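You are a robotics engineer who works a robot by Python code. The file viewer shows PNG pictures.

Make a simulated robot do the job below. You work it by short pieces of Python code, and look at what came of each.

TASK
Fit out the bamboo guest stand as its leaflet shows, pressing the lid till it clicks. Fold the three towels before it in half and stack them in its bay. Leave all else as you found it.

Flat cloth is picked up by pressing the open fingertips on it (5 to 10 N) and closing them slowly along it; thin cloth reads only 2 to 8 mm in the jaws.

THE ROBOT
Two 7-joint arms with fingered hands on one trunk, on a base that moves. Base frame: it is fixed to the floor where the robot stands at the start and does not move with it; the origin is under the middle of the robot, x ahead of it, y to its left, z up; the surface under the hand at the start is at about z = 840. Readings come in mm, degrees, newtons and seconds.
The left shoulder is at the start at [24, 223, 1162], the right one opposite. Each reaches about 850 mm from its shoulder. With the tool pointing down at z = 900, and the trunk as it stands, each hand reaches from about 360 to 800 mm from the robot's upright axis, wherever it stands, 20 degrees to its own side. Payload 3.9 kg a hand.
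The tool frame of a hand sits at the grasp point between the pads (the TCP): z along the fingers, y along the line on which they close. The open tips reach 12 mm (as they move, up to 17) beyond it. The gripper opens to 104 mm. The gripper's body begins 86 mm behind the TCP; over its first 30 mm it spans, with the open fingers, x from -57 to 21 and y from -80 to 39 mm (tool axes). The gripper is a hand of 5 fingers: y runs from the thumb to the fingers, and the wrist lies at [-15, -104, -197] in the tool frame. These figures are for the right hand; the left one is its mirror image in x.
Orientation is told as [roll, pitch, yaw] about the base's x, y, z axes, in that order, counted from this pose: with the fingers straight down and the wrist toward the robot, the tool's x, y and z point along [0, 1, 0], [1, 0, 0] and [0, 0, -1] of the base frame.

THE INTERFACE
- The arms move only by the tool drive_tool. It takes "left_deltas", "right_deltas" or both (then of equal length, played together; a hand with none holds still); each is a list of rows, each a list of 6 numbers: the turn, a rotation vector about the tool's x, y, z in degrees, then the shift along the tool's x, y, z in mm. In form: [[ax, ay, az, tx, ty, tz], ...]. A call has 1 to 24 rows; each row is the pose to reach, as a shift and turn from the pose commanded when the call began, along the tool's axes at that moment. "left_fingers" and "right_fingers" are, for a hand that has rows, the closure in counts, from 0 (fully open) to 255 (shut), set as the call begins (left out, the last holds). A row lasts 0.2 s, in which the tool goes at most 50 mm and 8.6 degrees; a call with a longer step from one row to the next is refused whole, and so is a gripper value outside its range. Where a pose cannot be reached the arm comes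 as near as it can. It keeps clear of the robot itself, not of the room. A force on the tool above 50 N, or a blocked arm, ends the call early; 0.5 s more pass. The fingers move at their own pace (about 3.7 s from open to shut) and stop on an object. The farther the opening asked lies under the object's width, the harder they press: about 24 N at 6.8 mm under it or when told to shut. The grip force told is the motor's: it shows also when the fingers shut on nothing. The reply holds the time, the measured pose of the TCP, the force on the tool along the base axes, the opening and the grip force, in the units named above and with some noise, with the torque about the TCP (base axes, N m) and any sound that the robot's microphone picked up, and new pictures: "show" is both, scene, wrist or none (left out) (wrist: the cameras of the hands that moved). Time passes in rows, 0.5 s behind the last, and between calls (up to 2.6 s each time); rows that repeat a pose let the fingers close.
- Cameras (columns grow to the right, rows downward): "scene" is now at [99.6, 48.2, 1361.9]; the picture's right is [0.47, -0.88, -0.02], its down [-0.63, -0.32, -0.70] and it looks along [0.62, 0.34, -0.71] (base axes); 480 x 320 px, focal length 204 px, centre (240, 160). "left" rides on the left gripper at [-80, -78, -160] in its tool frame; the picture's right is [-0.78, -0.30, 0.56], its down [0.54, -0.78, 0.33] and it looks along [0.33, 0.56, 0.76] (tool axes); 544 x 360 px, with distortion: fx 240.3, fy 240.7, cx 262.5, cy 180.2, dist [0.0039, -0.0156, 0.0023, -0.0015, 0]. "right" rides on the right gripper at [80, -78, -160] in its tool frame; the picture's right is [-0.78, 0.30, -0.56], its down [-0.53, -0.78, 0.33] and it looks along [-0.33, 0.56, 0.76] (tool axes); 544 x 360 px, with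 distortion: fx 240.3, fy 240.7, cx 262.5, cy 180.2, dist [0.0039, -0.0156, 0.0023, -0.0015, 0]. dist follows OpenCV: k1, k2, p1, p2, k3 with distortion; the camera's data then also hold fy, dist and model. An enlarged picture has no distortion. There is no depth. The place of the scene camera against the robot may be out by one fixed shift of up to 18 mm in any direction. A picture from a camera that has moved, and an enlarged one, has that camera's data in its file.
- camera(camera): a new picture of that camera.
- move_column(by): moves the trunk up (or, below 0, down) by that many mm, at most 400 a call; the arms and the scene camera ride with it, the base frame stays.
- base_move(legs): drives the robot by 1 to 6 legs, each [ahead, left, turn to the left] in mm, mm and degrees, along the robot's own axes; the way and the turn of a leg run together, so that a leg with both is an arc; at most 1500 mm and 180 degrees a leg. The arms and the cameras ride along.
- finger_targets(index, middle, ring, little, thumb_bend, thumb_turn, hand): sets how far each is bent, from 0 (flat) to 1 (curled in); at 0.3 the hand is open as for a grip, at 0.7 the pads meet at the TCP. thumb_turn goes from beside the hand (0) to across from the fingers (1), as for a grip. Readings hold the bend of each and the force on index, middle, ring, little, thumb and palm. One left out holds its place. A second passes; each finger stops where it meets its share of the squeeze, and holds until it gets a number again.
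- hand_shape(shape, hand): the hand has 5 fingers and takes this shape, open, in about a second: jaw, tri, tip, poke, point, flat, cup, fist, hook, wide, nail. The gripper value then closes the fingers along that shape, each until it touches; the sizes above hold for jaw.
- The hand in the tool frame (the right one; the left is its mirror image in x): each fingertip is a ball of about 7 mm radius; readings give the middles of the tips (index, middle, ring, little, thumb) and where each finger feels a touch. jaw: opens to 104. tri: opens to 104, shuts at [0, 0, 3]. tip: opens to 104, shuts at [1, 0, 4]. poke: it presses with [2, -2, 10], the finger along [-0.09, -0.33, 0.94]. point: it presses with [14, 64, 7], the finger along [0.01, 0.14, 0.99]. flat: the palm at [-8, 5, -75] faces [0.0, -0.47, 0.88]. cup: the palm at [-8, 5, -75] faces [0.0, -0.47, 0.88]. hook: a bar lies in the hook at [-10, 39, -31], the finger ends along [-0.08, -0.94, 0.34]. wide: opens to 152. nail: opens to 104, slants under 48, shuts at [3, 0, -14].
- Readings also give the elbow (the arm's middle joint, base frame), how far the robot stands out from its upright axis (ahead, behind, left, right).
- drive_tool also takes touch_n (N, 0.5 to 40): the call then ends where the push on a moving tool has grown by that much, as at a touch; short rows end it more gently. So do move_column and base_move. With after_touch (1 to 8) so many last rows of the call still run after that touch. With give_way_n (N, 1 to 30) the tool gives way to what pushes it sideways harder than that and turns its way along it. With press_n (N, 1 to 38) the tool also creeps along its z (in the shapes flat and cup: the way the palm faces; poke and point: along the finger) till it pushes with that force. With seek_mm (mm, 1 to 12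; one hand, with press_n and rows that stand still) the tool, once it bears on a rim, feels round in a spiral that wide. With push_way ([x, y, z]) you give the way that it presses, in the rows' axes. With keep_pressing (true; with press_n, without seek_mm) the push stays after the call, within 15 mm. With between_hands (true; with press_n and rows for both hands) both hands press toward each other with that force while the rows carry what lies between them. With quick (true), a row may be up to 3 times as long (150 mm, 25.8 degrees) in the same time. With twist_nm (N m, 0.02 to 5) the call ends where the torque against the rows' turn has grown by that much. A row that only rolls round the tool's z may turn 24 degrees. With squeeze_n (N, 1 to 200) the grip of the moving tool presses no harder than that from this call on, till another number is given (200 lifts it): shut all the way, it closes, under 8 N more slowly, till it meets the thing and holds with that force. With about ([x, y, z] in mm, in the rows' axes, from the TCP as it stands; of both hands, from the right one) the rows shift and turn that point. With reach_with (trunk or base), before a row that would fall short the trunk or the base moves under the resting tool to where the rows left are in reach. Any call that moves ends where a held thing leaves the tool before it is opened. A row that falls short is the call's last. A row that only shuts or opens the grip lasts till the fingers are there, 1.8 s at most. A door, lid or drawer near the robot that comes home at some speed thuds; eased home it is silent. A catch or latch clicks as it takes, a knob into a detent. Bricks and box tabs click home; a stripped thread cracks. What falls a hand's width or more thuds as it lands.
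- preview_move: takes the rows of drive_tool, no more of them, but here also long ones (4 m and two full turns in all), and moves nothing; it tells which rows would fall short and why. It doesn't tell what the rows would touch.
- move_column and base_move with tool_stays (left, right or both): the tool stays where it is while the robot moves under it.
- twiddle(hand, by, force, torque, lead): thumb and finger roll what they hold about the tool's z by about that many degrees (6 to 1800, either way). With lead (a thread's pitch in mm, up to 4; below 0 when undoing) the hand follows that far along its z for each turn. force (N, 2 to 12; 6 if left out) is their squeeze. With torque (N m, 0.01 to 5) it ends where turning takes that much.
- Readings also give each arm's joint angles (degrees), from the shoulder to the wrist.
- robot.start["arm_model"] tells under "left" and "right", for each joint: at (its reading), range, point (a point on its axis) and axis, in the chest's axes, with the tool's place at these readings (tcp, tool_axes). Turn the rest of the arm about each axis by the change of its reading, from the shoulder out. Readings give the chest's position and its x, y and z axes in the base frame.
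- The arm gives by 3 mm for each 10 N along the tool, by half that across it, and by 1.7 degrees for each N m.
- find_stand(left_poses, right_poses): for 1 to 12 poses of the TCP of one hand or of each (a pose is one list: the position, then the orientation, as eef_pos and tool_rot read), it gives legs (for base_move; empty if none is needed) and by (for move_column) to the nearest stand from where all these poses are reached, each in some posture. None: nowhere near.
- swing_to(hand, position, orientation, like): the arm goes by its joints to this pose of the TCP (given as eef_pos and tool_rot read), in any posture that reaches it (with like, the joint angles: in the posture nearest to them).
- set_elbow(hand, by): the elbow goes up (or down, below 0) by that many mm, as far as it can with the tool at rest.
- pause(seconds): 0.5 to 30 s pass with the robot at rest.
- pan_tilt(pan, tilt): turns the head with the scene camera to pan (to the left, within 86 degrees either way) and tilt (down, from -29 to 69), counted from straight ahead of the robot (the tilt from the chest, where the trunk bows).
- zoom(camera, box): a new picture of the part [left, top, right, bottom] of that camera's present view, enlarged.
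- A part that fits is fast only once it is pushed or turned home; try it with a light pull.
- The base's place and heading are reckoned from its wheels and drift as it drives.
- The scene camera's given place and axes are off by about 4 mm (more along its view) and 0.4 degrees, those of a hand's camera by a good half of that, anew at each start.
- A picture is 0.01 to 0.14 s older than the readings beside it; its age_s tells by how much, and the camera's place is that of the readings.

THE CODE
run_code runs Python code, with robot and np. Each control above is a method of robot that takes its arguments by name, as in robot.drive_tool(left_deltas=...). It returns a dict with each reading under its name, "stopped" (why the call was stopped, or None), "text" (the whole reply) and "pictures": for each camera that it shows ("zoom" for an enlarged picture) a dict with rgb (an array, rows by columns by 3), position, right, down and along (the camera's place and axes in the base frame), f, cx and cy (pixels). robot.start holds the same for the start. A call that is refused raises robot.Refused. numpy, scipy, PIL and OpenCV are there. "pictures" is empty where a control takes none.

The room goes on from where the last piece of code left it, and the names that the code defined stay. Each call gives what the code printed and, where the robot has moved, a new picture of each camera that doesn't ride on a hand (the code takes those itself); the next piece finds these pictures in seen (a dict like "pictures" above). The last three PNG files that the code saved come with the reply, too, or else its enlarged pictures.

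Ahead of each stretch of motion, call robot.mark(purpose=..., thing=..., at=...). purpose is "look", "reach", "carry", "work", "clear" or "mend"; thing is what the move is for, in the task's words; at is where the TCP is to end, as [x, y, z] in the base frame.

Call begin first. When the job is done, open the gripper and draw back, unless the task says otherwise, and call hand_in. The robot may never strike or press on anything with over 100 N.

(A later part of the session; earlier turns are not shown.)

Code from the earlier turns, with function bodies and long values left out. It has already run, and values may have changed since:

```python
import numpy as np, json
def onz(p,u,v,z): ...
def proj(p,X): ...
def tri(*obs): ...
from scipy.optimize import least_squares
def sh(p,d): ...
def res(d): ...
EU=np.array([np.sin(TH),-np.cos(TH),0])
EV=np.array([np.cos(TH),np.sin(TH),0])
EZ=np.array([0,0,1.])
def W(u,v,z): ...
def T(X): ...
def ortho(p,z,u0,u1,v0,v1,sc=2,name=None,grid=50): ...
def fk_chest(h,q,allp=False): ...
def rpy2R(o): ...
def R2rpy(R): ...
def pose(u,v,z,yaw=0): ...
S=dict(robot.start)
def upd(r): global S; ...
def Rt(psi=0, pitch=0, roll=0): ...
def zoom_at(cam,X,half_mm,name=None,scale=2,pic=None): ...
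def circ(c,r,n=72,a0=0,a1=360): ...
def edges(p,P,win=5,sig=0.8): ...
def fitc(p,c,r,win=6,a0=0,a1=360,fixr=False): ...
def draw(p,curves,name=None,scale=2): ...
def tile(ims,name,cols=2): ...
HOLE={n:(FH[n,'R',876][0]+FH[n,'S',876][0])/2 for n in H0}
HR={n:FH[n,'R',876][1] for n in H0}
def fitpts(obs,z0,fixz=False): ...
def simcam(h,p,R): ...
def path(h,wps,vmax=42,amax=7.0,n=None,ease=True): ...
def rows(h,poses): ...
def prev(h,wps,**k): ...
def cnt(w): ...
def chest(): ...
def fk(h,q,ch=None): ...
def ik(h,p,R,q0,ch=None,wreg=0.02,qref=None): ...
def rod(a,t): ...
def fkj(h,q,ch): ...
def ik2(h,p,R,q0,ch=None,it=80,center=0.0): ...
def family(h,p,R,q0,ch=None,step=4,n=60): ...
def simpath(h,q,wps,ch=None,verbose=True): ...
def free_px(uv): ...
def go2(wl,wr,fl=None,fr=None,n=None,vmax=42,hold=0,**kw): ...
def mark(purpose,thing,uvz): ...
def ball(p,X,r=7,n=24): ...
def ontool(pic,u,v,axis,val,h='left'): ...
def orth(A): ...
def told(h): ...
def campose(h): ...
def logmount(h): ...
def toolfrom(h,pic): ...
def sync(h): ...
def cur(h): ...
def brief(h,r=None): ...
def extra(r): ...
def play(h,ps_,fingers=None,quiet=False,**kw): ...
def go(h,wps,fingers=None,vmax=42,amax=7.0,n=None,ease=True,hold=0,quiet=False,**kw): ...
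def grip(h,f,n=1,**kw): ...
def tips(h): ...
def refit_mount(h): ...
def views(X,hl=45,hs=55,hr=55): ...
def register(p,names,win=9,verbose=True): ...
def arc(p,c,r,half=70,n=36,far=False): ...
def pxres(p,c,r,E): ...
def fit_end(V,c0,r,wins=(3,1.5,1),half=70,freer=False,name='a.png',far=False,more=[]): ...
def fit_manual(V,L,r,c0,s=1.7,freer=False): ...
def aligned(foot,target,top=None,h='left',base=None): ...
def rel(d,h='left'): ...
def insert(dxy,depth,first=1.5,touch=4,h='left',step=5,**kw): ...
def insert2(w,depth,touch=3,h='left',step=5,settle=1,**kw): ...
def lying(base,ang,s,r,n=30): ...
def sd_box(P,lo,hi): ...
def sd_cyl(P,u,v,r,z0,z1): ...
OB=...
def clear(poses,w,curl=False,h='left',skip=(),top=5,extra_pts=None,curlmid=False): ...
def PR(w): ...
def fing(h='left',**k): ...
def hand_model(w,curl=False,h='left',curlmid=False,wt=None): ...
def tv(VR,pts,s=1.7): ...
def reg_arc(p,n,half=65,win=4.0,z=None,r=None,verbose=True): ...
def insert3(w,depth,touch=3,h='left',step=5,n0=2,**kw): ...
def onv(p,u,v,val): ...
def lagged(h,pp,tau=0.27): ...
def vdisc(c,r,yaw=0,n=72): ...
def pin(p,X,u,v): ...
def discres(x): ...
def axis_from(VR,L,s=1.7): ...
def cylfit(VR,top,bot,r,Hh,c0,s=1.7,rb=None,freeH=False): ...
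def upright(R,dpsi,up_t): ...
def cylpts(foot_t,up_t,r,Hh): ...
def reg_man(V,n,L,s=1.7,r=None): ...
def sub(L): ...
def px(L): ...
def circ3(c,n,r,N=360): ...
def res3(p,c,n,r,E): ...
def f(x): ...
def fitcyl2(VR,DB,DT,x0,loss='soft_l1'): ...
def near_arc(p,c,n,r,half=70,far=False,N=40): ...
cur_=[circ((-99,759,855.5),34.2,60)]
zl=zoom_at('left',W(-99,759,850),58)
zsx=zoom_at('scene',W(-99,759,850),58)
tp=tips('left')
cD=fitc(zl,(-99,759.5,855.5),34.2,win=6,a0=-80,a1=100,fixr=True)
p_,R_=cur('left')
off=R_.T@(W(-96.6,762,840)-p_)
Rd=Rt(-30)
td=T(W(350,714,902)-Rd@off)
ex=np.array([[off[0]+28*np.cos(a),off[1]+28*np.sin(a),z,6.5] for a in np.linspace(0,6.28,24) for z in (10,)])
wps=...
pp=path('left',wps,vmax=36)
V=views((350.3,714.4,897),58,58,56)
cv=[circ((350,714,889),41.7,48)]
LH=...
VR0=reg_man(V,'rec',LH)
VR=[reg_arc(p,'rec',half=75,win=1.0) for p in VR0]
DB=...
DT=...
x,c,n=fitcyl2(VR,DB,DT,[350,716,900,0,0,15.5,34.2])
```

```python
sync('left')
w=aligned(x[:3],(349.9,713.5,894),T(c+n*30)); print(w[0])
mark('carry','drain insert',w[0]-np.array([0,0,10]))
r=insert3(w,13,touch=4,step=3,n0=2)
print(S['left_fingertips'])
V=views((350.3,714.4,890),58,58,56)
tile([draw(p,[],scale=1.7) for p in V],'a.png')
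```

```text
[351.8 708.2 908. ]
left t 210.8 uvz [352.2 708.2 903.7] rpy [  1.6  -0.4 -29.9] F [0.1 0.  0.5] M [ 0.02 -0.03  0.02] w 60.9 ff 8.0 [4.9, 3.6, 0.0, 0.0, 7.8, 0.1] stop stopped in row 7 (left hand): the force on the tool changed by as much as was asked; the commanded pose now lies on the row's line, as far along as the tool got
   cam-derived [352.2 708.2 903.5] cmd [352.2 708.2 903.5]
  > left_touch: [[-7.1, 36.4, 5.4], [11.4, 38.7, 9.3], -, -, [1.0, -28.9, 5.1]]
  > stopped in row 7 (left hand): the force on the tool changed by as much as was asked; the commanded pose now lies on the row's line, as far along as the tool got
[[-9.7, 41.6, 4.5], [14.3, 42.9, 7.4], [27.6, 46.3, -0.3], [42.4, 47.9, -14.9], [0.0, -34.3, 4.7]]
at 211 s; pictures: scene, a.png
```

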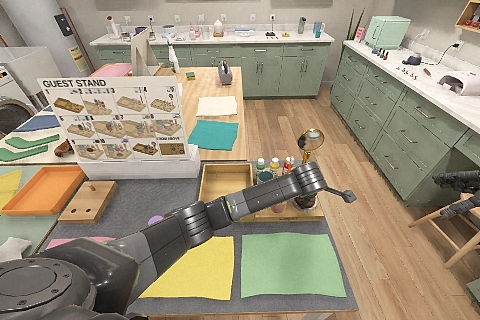

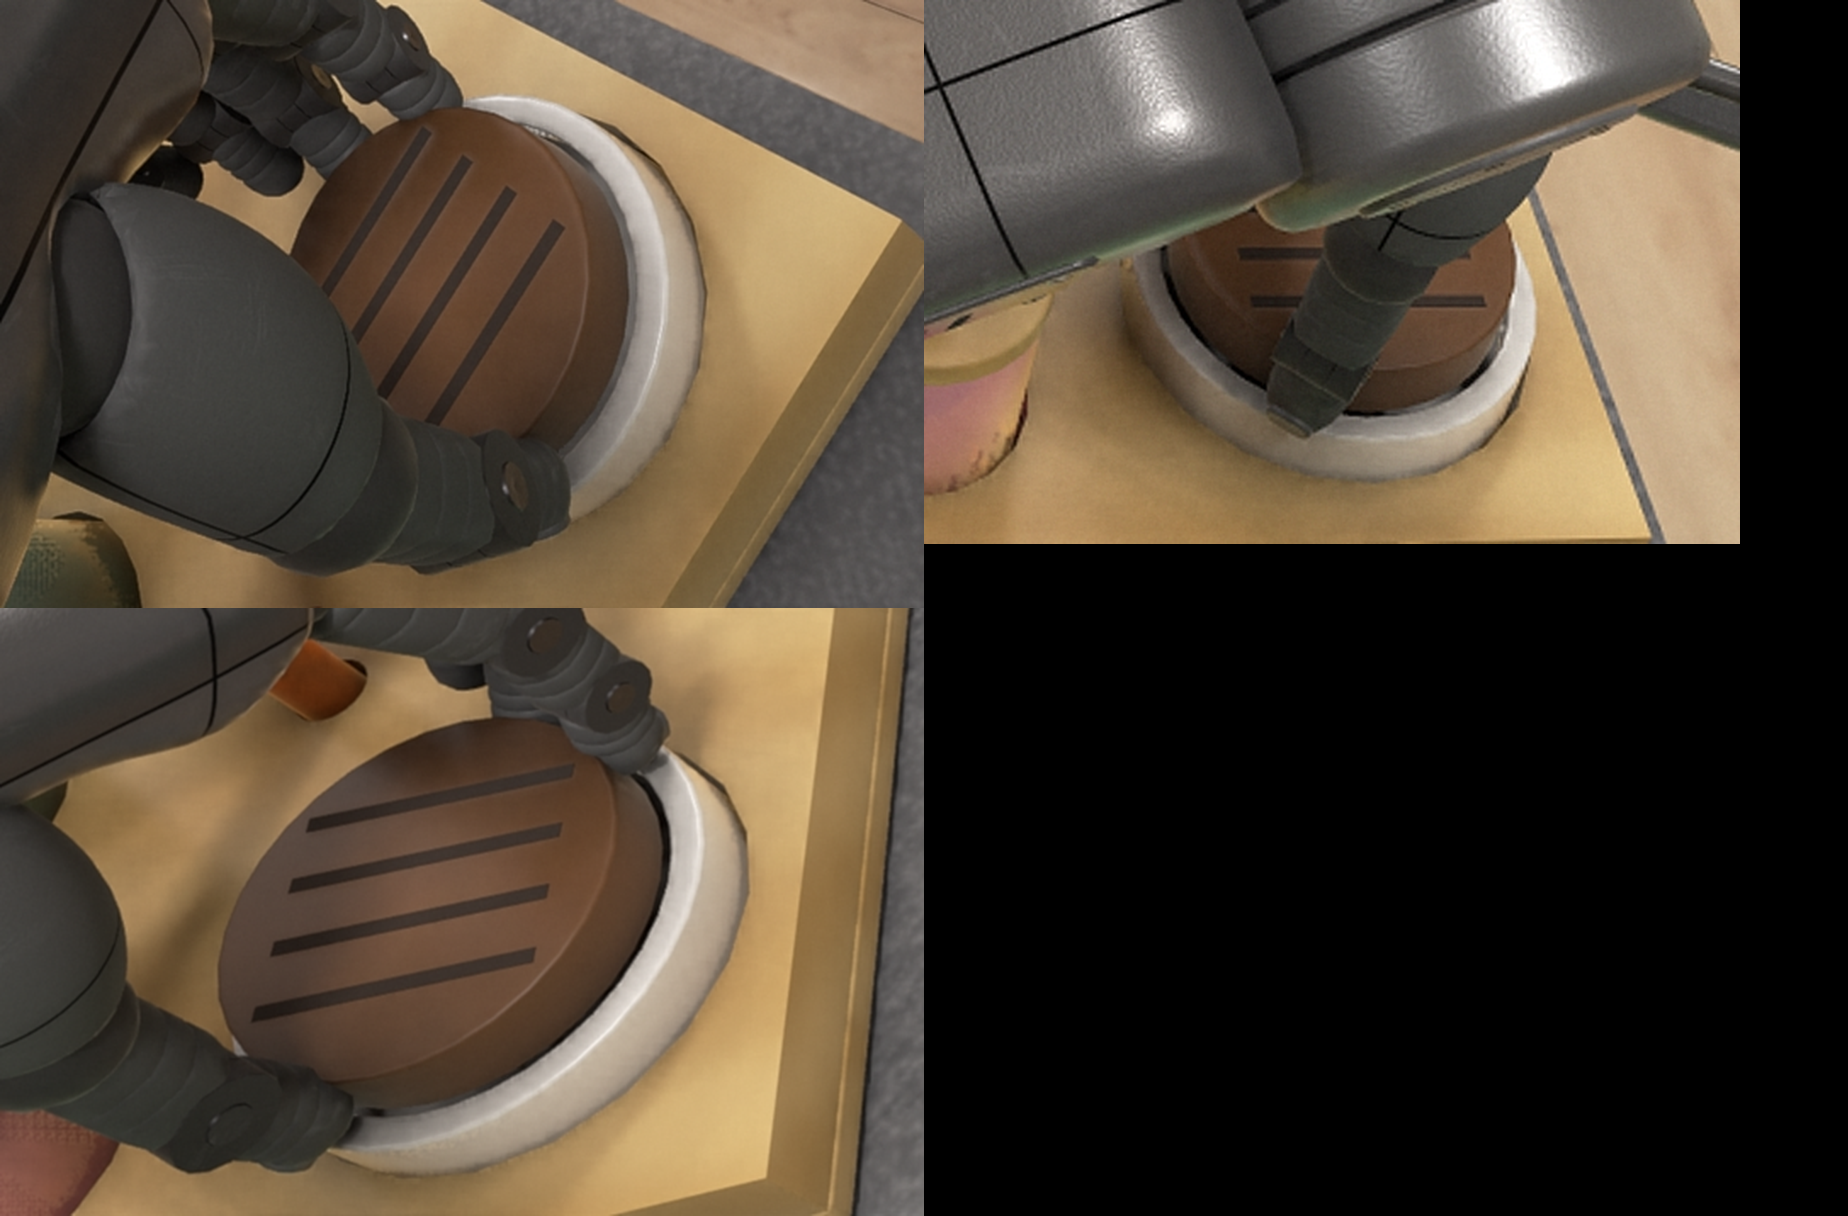

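```python
VR=[reg_arc(p,'rec',half=70,win=1.5) for p in [sh(V[0],-W(0.9,0.7,0)),sh(V[1],-W(0,-0.1,0)),sh(V[2],-W(0.7,-1.9,0))]]
DT=px([[(292,252),(315,200),(365,138),(420,111),(465,107),(505,118),(587,225),(590,285),(572,350),(540,415)],
[(1516,265),(1508,225),(1500,310),(1460,352),(1400,370)],
[(219,985),(225,935),(265,860),(330,790),(410,742),(495,719),(550,723),(617,810),(608,865),(568,935),(503,1005),(425,1060),(360,1080)]])
def ftop(VR,DT,x0,r):
    def f(x):
        c=W(*x[:3]); n=EZ+x[3]*EU+x[4]*EV
        return np.concatenate([res3(p,c,n,r,E) for p,E in zip(VR,DT)])
    s_=least_squares(f,x0,loss='soft_l1',f_scale=.3); x=s_.x; print(np.array2string(x,precision=2),np.degrees(x[3:5]).round(1),'res',np.median(np.abs(s_.fun)).round(2)); n=EZ+x[3]*EU+x[4]*EV
    return x,W(*x[:3]),n/np.linalg.norm(n)
x,c,n=ftop(VR,DT,[350,714,904,0,0],34.2); print('foot',T(c-n*15.2))
tile([draw(p,[circ3(c,n,34.2,60),circ3(c-n*15.2,n,34.2,60),circ(HOLE['rec'],35.6,30)],scale=1.7) for p in VR],'a.png')
```

```text
reg rec [ 0.6 -0. ] 0.08
    reg rec [0.3 0.4] 0.15
    reg rec [0.3 0.3] 0.11
[349.91 713.85 904.09  -0.01   0.01] [-0.6  0.5] res 0.26
foot [350.1 713.7 888.9]
at 211 s; pictures: a.png
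```

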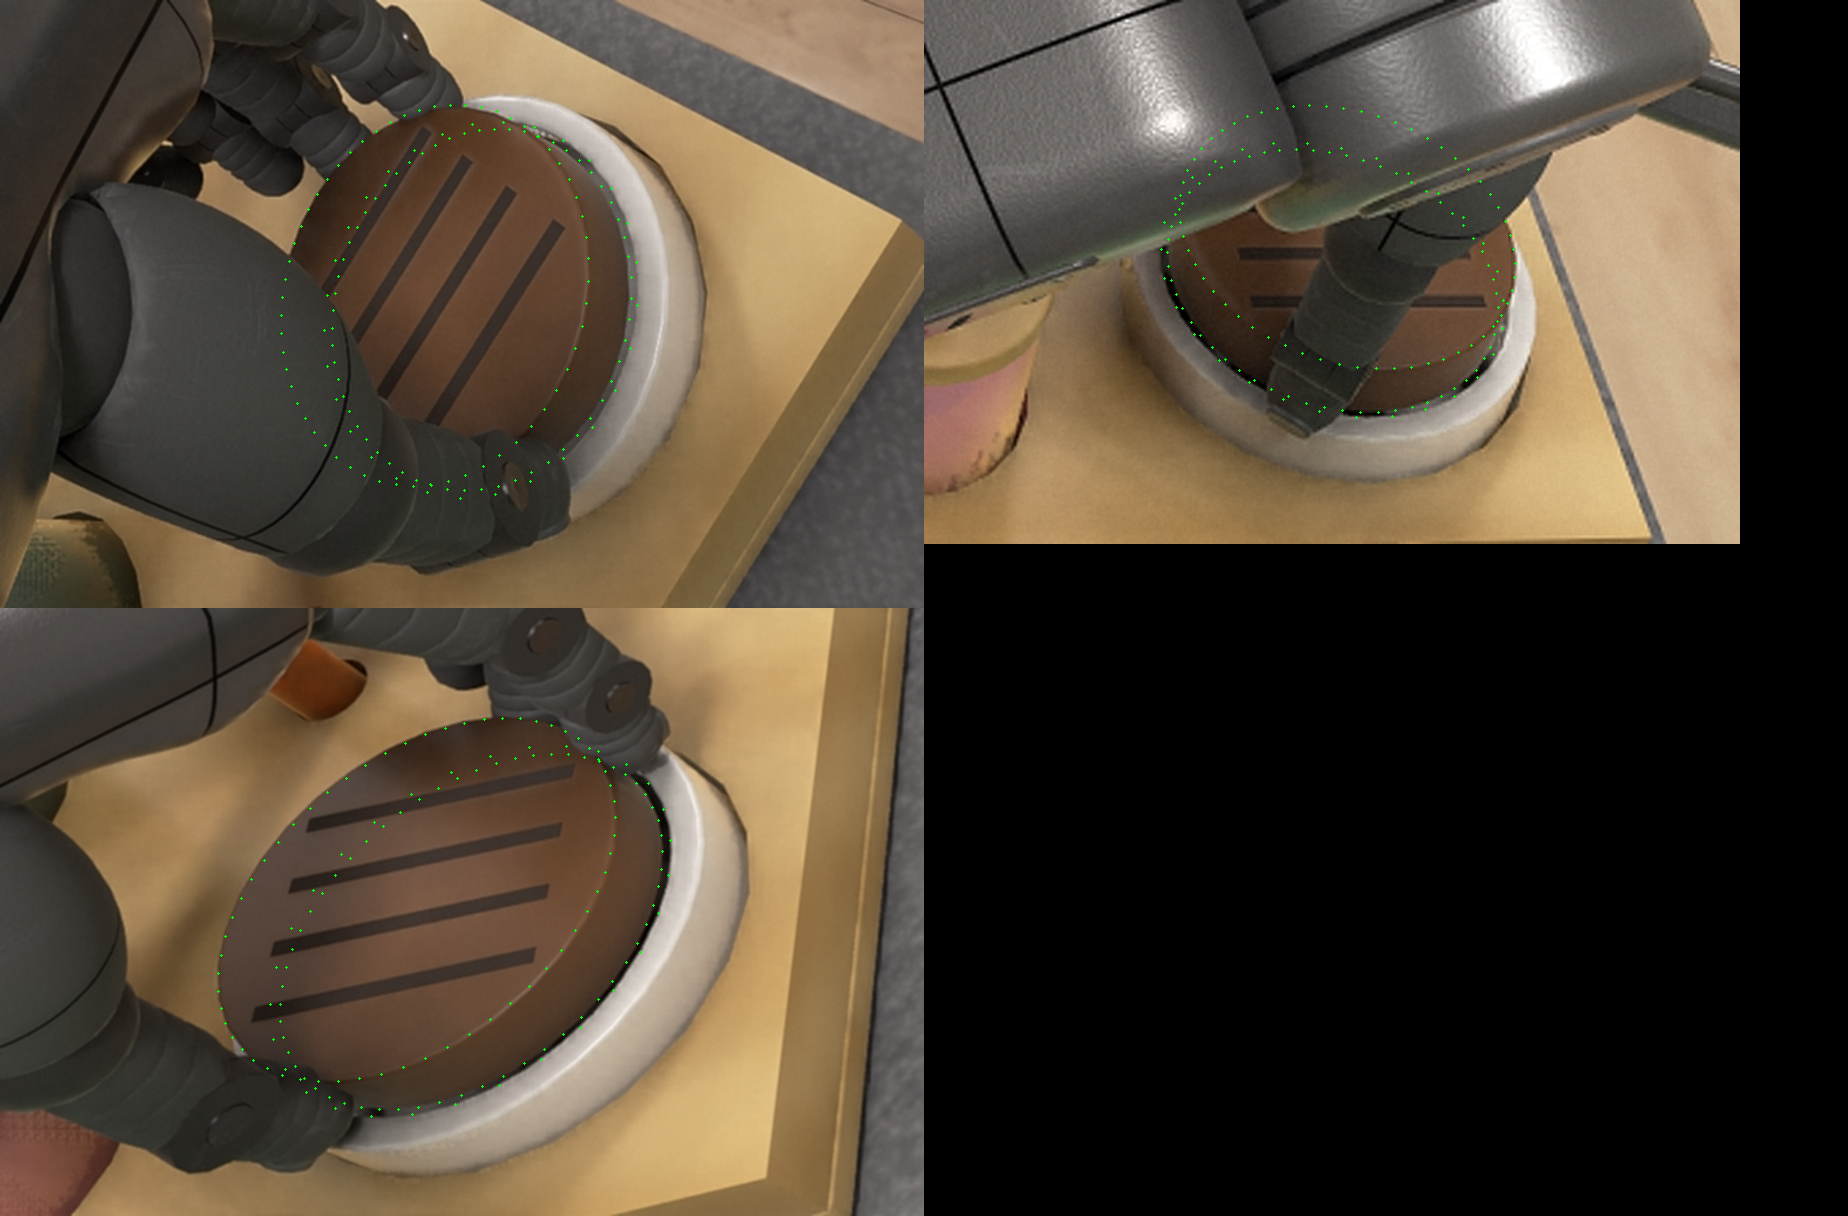

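```python
sync('left'); p_,R_=cur('left')
r=play('left',[(p_-EZ*d,R_) for d in (2,4,5)])
print(S['left_fingertips'])
V=views((350.3,714.4,890),58,58,56)
tile([draw(p,[],scale=1.7) for p in V],'a.png')
```

```text
left t 211.8 uvz [351.9 708.7 902.7] rpy [  1.8  -0.7 -30. ] F [ 0.4 -1.   6.5] M [ 0.1  -0.28  0.02] w 60.9 ff 11.5 [4.7, 9.8, 0.0, 0.0, 8.0, 0.0] stop None
   cam-derived [351.9 708.6 902.7] cmd [352.2 708.2 898.5]
  > left_touch: [[-7.1, 36.9, 5.4], [10.7, 42.0, 12.2], -, -, [1.5, -28.7, 4.5]]
[[-9.7, 41.6, 4.5], [14.3, 42.9, 7.4], [27.6, 46.3, -0.3], [42.4, 47.9, -14.9], [1.2, -33.4, 4.3]]
at 212 s; pictures: scene, a.png
```

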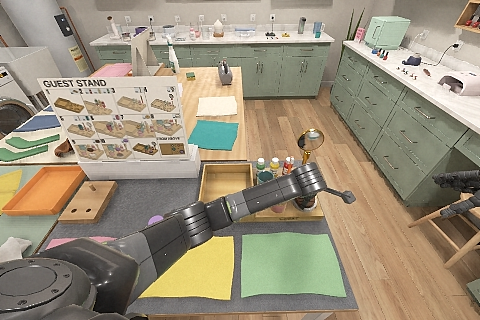

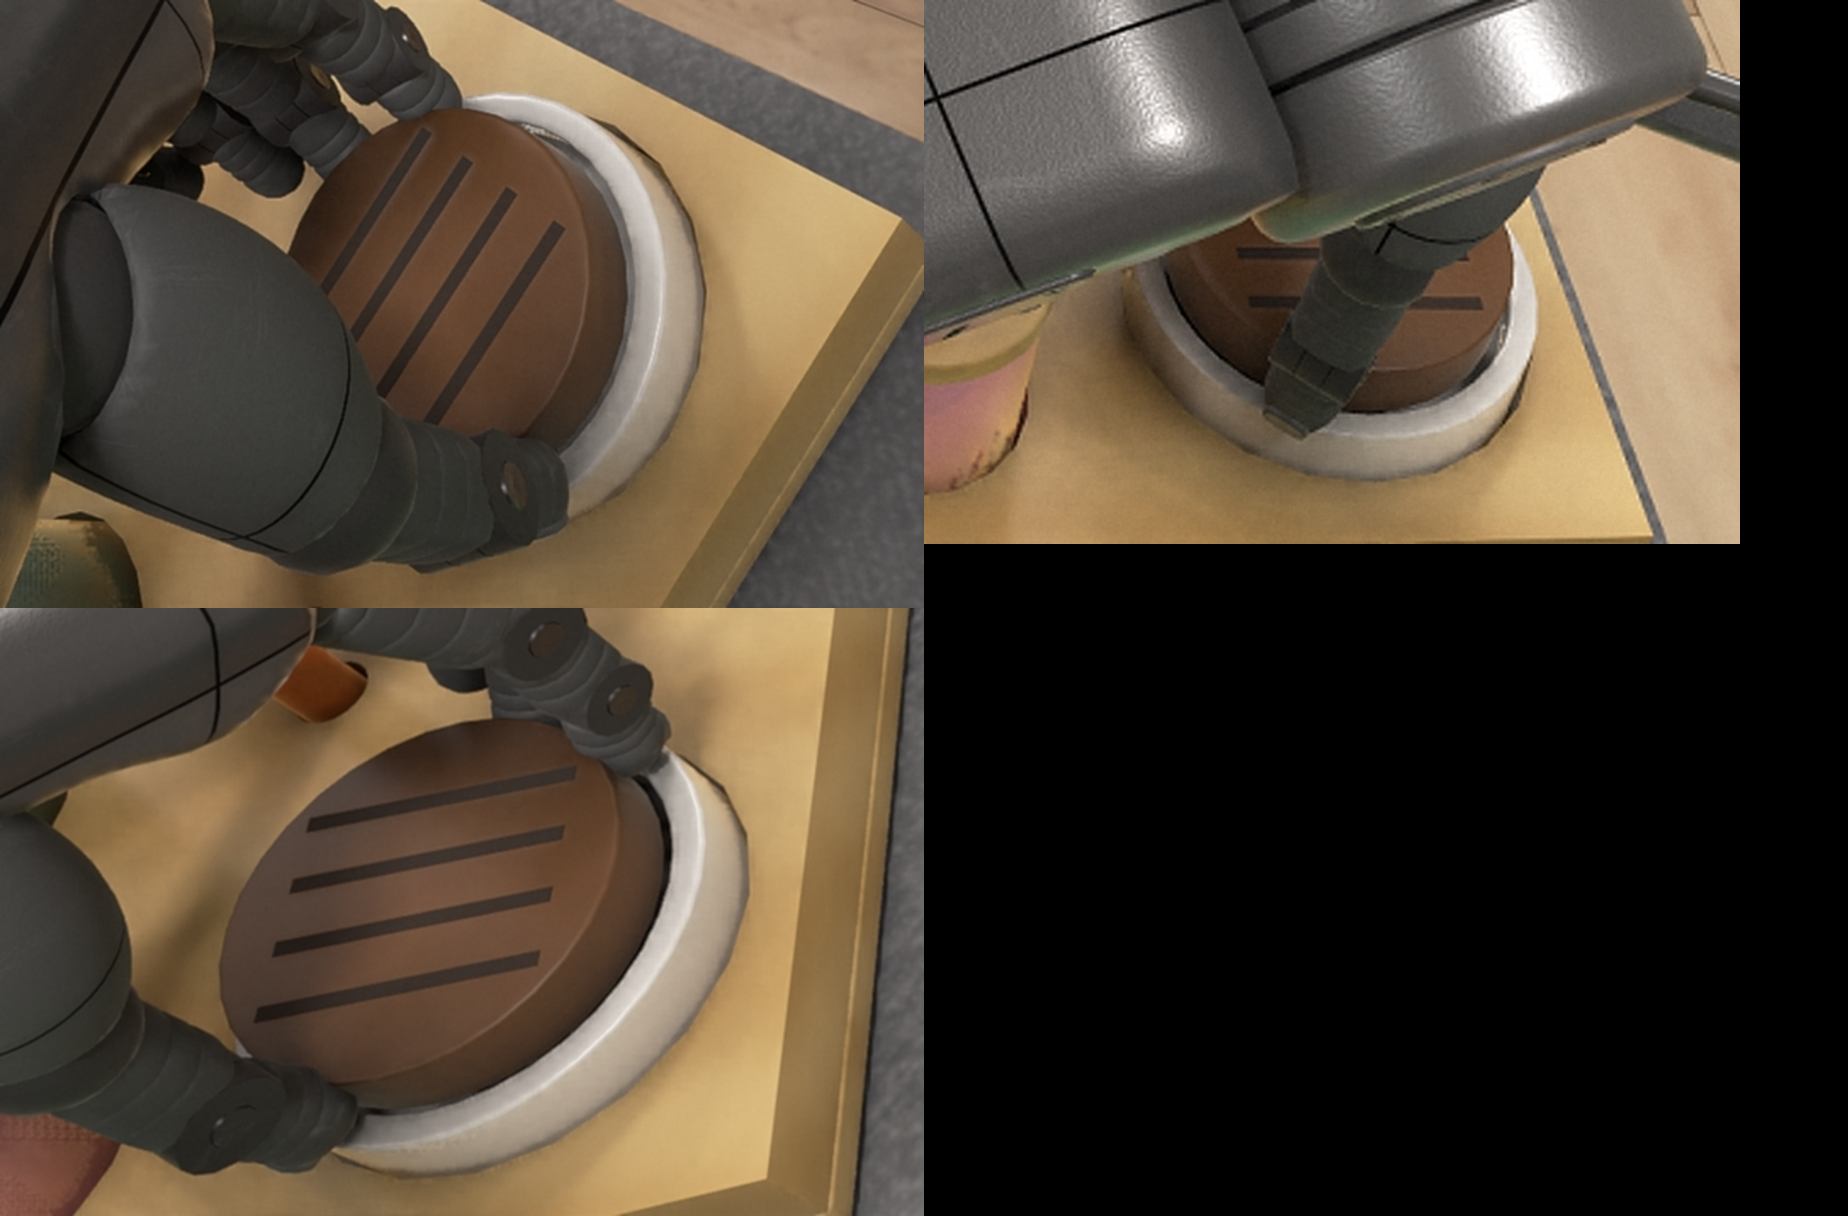

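```python
mark('clear','drain insert',(352,708.5,903))
p_,R_=cur('left')
r=play('left',[(p_+EZ*d,R_) for d in (0,1.5,3.5,4)],fingers=cnt(80))
print(S['left_fingertips'])
V=views((350.3,714.4,890),58,58,56)
tile([draw(p,[],scale=1.7) for p in V],'a.png')
```

```text
left t 212.9 uvz [351.6 708.3 902.2] rpy [  1.8   0.  -29.9] F [ 0.4 -0.2  0.2] M [0.07 0.02 0.04] w 79.9 ff 0.1 [0.0, 0.0, 0.0, 0.0, 0.0, 0.0] stop None
   cam-derived [351.5 708.2 901.9] cmd [352.2 708.2 902.5]
[[-6.8, 46.1, 4.3], [11.2, 47.4, 4.0], [27.6, 46.3, -0.3], [43.9, 46.2, -14.6], [-0.4, -47.9, 2.4]]
at 213 s; pictures: scene, a.png
```

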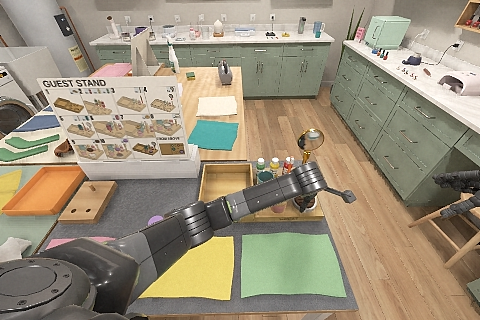

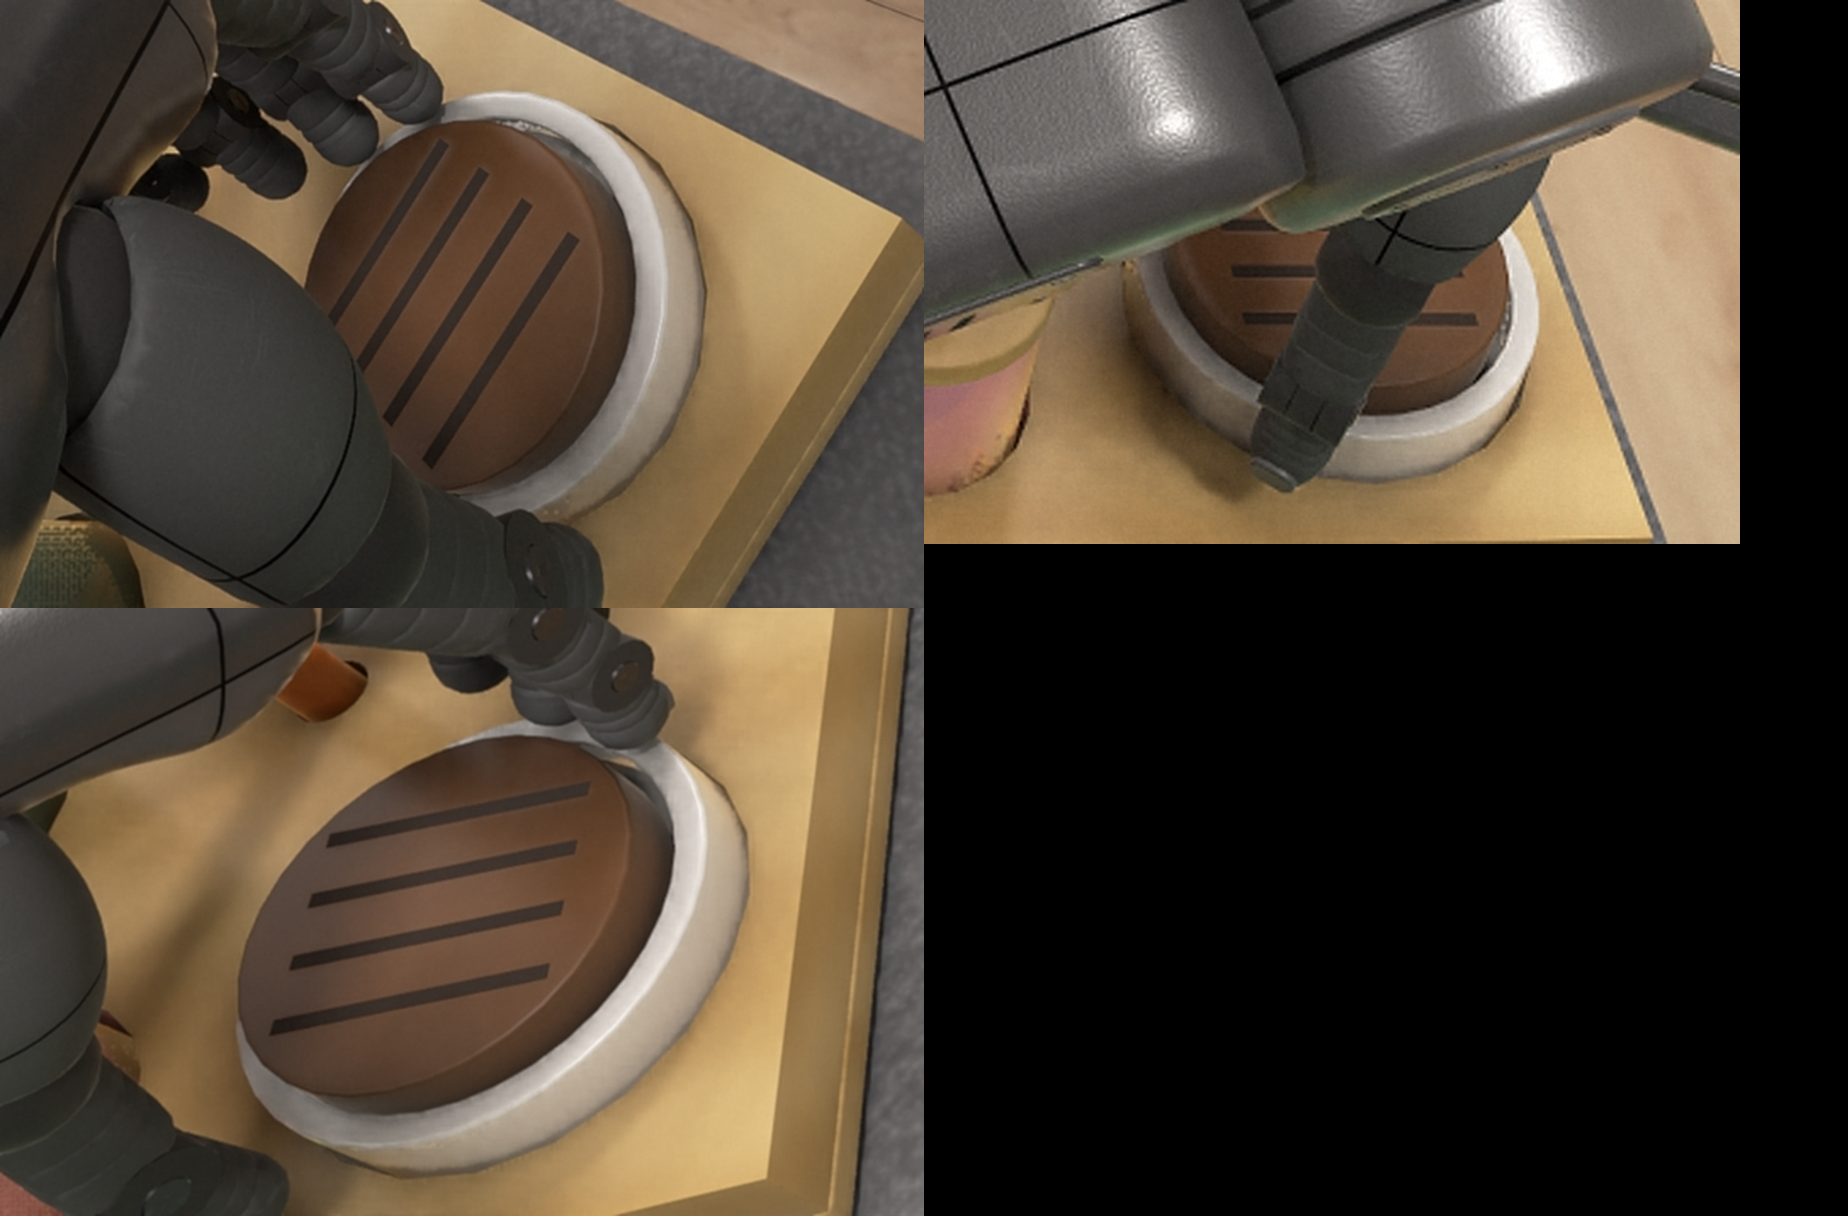

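```python
VR=[reg_arc(p,'rec',half=60,win=1.0,verbose=True) for p in [sh(V[0],-W(1.5,0.7,0)),sh(V[1],-W(0.3,0.3,0)),sh(V[2],-W(1.0,-1.6,0))]]
DT=px([[(307,275),(325,215),(370,158),(430,125),(480,120),(525,135),(598,235),(602,300),(585,365),(550,430),(500,477)],
[(1509,285),(1502,245),(1493,328),(1452,370),(1395,387)],
[(238,1000),(244,950),(283,875),(347,807),(425,760),(510,737),(565,741),(629,830),(620,885),(580,955),(515,1025),(440,1075),(360,1096)]])
x,c,n=ftop(VR,DT,[350,714,898,0,0],34.2)
OB['drain']=('c',350,714,34.2,881,898)
sync('left'); p_,R_=cur('left')
wps=[((353,707,928),None),((355,685,960),Rt(-31)),((315,635,988),Rt(-34)),((150,635,992),Rt(-36)),((-70,655,965),Rt(-26)),((-160,657,912),Rt(-18))]
pp=path('left',wps,vmax=38); print(len(pp))
clear(lagged('left',pp),80,skip=('dish','deck','drain'),top=6)
simpath('left',np.array(S['left_joint angles']),[(w[0],w[1] if w[1] is not None else R_) for w in wps]+[((-160,658,855),Rt(-18))])
```

```text
reg rec [0.4 0.5] 0.04
    reg rec [0.7 0.4] 0.13
    reg rec [0.7 0.3] 0.05
[348.71 712.8  898.83  -0.02   0.01] [-1.   0.7] res 0.27
18
clearance [((17.5, 'palm', 6), 'brushhead'), ((23.5, 'little', 1), 'brush'), ((40.3, 'thumb', 0), 'jar'), ((41.5, 'middle', 38), 'knob'), ((45.6, 'middle', 109), 'soap'), ((50.6, 'index', 0), 'table')]
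    (353, 707, 928) [ 45.  12. -49.  87.  13. -83.  45.] err 0.0 elbow [   9.  549. 1047.]
    (355, 685, 960) [ 45.  12. -48.  93.  15. -88.  46.] err 0.0 elbow [  10.  551. 1050.]
    (315, 635, 988) [ 42.  17. -47. 110.  17. -98.  47.] err 0.0 elbow [ -22.  549. 1040.]
    (150, 635, 992) [ 25.  44. -31. 133.  32. -92.  43.] err 0.0 elbow [-194.  526. 1056.]
    (-70, 655, 965) [-46.  61.  35. 134.  47. -61.  31.] err 0.0 elbow [-360.  371. 1153.]
    (-160, 657, 912) [-54.  49.  41. 125.  48. -51.  20.] err 0.0 elbow [-359.  302. 1138.]
    (-160, 658, 855) [-50.  48.  29. 118.  42. -44.  20.] err 0.0 elbow [-349.  304. 1118.]
at 213 s; pictures: none, as the robot has not moved
```

```python
mark('reach','soap',(-160,657,912))
r=play('left',pp)
print(S['left_joint angles'],T(np.array(S['left_elbow'])))
zl=zoom_at('left',W(-160,661,850),45); zsx=zoom_at('scene',W(-160,661,850),45)
cur_=[circ((-160,661,852),25,60)]
zj=zoom_at('scene',W(350,714,885),55); zr=zoom_at('right',W(350,714,885),55)
tile([draw(zl,cur_,scale=1.7),draw(zsx,cur_,scale=1.7),draw(zr,[],scale=1.7),draw(zj,[],scale=1.7)],'a.png')
```

```text
left t 217.9 uvz [-159.9  655.8  911.1] rpy [  0.1   0.1 -17.9] F [0.1 0.  0.3] M [0.02 0.03 0.02] w 79.4 ff 0.1 [0.1, 0.0, 0.1, 0.0, 0.0, 0.1] stop None
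   cam-derived [-159.9  655.8  911. ] cmd [-160.  657.  912.]
[-49.3, 45.5, 39.4, 125.3, 47.1, -56.0, 16.9] [-350.9  295.1 1112. ]
at 218 s; pictures: scene, a.png
```

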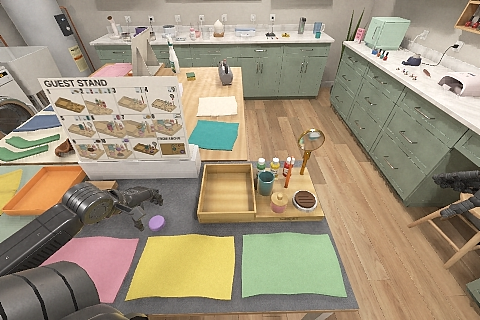

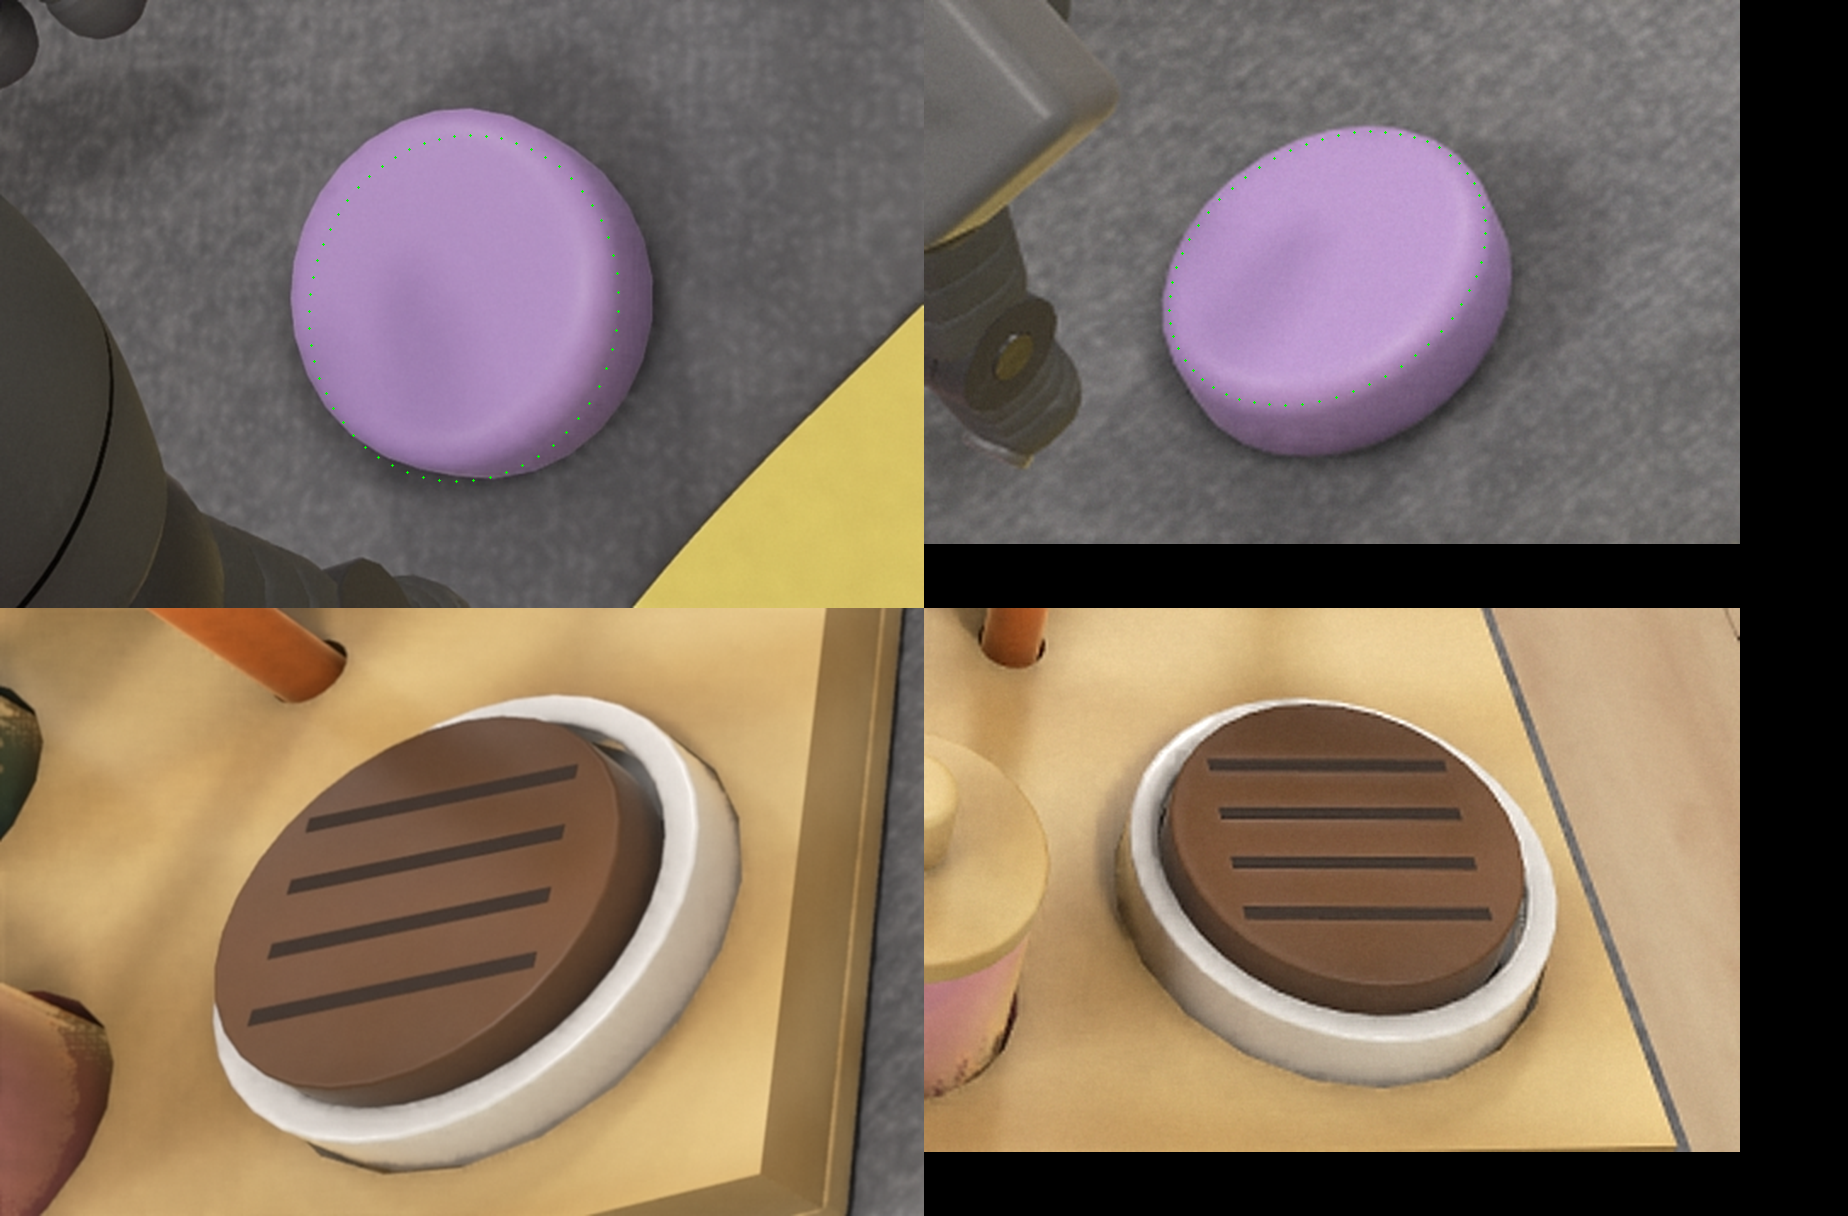

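```python
Q=np.array([T(onz(zl,u/1.7,v/1.7,843))[:2] for u,v in [(620,190),(645,240),(653,295),(642,360),(612,415),(570,455),(520,475)]])
f_=least_squares(lambda x:np.linalg.norm(Q-x[:2],axis=1)-x[2],[-160,661,25]); print('foot',f_.x,f_.fun.round(1))
f_=least_squares(lambda x:np.linalg.norm(Q-x[:2],axis=1)-25.7,[-160,661]); print('foot',f_.x,f_.fun.round(1))
for z in (852,855,858): print(z,fitc(zl,(-158.5,663+(855-z)*0.5,z),25.7,win=8,a0=50,a1=200))
Q=np.array([T(onz(zsx,(u-924)/1.7,v/1.7,843))[:2] for u,v in [(1215,415),(1255,447),(1315,456),(1385,440),(1450,395),(1495,335),(1511,270)]])
f_=least_squares(lambda x:np.linalg.norm(Q-x[:2],axis=1)-x[2],[-160,661,25]); print('foot scene',f_.x,f_.fun.round(1))
for z in (852,855,858): print(z,'scene',fitc(zsx,(-159.5-(855-z)*0.5,660+(855-z)*0.6,z),25.7,win=7,a0=40,a1=200))
```

```text
foot [-158.2  662.4   26.3] [-0.   0.  -0.  -0.  -0.   0.1 -0.1]
foot [-157.9  661.8] [ 0.2  0.1 -0.1 -0.1 -0.1  0.1  0.1]
852 (array([-159.5,  664.8,  852. ]), np.float64(26.089380475259375), 0.05416578954148399)
855 (array([-158.8,  663.3,  855. ]), np.float64(25.732027425001537), 0.051916157786056516)
858 (array([-158.1,  661.8,  858. ]), np.float64(25.373018244852307), 0.052205550862185035)
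foot scene [-157.5  657.2   25.1] [-0.2  0.1  0.1  0.2 -0.3 -0.2  0.3]
852 scene (array([-160.6,  661.5,  852. ]), np.float64(25.540695078862772), 0.08852614965336869)
855 scene (array([-159.3,  659.7,  855. ]), np.float64(25.415714426299694), 0.07732554354441667)
858 scene (array([-158.,  658.,  858.]), np.float64(25.29639729879205), 0.08211888392273003)
at 218 s; pictures: none, as the robot has not moved
```

```python
Rg=Rt(-18); c=W(-158.2,661.5,856); tcp=T(c-Rg@np.array([2.3,1.5,0])); print(tcp)
mark('reach','soap',tcp)
r=go('left',[((tcp[0],tcp[1],880),Rg),(tcp,Rg)],fingers=cnt(61),n=5)
tp=tips('left'); gaps=[round(float(np.linalg.norm(T(t)[:2]-[-158.2,661.5])-32.6),1) for t in tp]; print([T(t).round(1) for t in tp],gaps)
if min(gaps)>1.5 and not r['stopped']:
    r=fing(index=.7,middle=.7,thumb_bend=.7)
zl=zoom_at('left',W(-158,661,850),50); zsx=zoom_at('scene',W(-158,661,850),50)
tp=tips('left'); print([(T(t).round(1)) for t in tp])
cur_=[circ((-158.2,661.8,857),25.5,60)]
tile([draw(zl,cur_,scale=1.7),draw(zsx,cur_,scale=1.7)],'a.png')
```

```text
[-156.5  659.4  856. ]
left t 219.3 uvz [-155.6  658.6  855.3] rpy [ -0.    0.1 -17.9] F [ 0.3 -0.1  0.4] M [0.04 0.03 0.03] w 60.3 ff 0.0 [0.1, 0.1, 0.0, 0.1, 0.0, 0.0] stop None
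   cam-derived [-155.6  658.5  855.1] cmd [-156.5  659.4  856. ]
[array([-138.5,  692.2,  850.6]), array([-154.6,  697.6,  852.1]), array([-169.9,  703.7,  855.3]), array([-183.1,  708.7,  866.8]), array([-167.6,  622. ,  852.1])] [3.9, 3.7, 11.2, 20.7, 8.0]
left t 220.6 uvz [-155.8  658.   857.1] rpy [  0.1  -0.1 -17.8] F [-0.5 -1.5  3.9] M [ 0.06 -0.04  0.03] w 43.1 ff 7.9 [3.5, 4.0, 0.0, 0.1, 8.1, 0.0] stop None
  > left_mean force: [-0.61, -0.47, 1.98]
  > left_touch: [[-5.9, 31.2, 6.6], [11.5, 32.6, 8.6], -, -, [2.6, -16.8, 4.6]]
  > right_mean force: [-0.46, 0.39, 1.15]
   bend [0.47, 0.45, 0.46, 0.46, 0.63, 1.0] tips [[-8.5, 35.7, 5.7], [12.9, 36.6, 8.5], [27.5, 38.6, -0.3], [41.5, 39.3, -11.8], [1.2, -22.1, 3.9]]
[array([-136.7,  689.3,  851.3]), array([-156.8,  696.7,  848.5]), array([-170.1,  703.1,  857.3]), array([-183.2,  708. ,  868.8]), array([-163.7,  637.3,  853. ])]
at 221 s; pictures: scene, a.png
```

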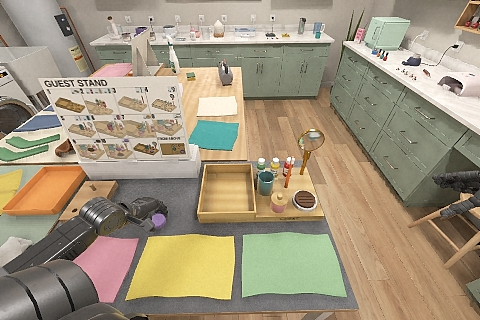

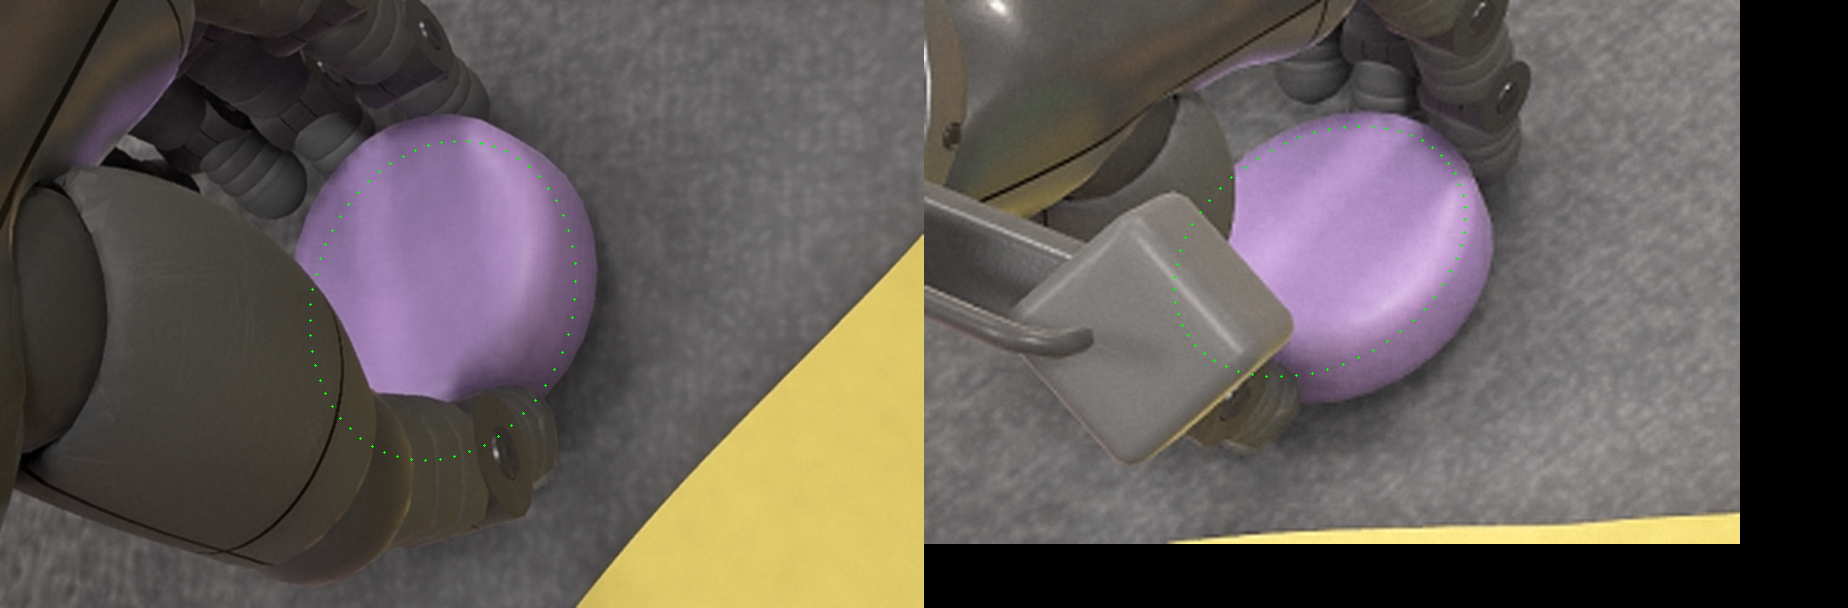

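```python
cS=fitc(zl,(-156.5,665.5,856),25.6,win=7,a0=30,a1=170,fixr=True); print(cS)
m_=toolfrom('left',campose('left')); off=m_[1].T@(W(cS[0][0],cS[0][1],840)-m_[0]); print(off)
Rd=Rt(-30); td=T(W(349.5,712,910)-Rd@off); print(td)
ex=np.array([[off[0]+19*np.cos(a),off[1]+19*np.sin(a),z,6.5] for a in np.linspace(0,6.28,24) for z in (10,)])
wps=[((-156,659,900),None),((-130,652,958),Rt(-21)),((10,635,985),Rt(-32)),((160,625,988),Rt(-36)),((300,620,984),Rt(-35)),((357,668,960),Rt(-32)),(td,Rd)]
pp=path('left',wps,vmax=36); print(len(pp))
clear(lagged('left',pp)[12:],52,skip=('soap','drain','deck','dish'),extra_pts=ex,top=5)
mark('carry','soap',td)
r=play('left',pp)
print(S['left_fingertips'],S['left_joint angles'])
V=views((350.3,714.4,905),55,55,53)
cv=[circ((349.5,713.3,898.5),34.2,48)]
tile([draw(p,cv,scale=1.7) for p in V],'a.png')
```

```text
(array([-157.2,  668.6,  856. ]), 25.6, 0.3152435956728592)
[ 4.6  9.7 16.9]
[348.6 701.3 926.9]
20
clearance [((15.1, 'little', 107), 'brushhead'), ((25.4, 'little', 107), 'brush'), ((32.5, 'held', 0), 'table'), ((39.5, 'held', 92), 'jar'), ((47.3, 'ring', 70), 'knob')]
left t 225.9 uvz [349.  700.8 927.2] rpy [ -0.1  -0.3 -29.9] F [ 0.3 -0.1 -0.2] M [0.04 0.01 0.02] w 42.9 ff 7.6 [4.0, 4.3, 0.0, 0.0, 7.4, 0.0] stop None
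   cam-derived [348.9 700.8 927.1] cmd [348.6 701.3 926.9]
  > left_touch: [[-6.3, 32.4, 6.9], [9.3, 33.9, 9.0], -, -, [3.4, -14.4, 6.0]]
[[-8.9, 35.7, 6.3], [11.8, 38.4, 9.0], [27.5, 38.6, -0.3], [41.5, 39.3, -11.8], [3.4, -20.7, 4.6]] [43.8, 13.4, -48.8, 89.0, 14.1, -82.8, 46.4]
at 226 s; pictures: scene, a.png
```

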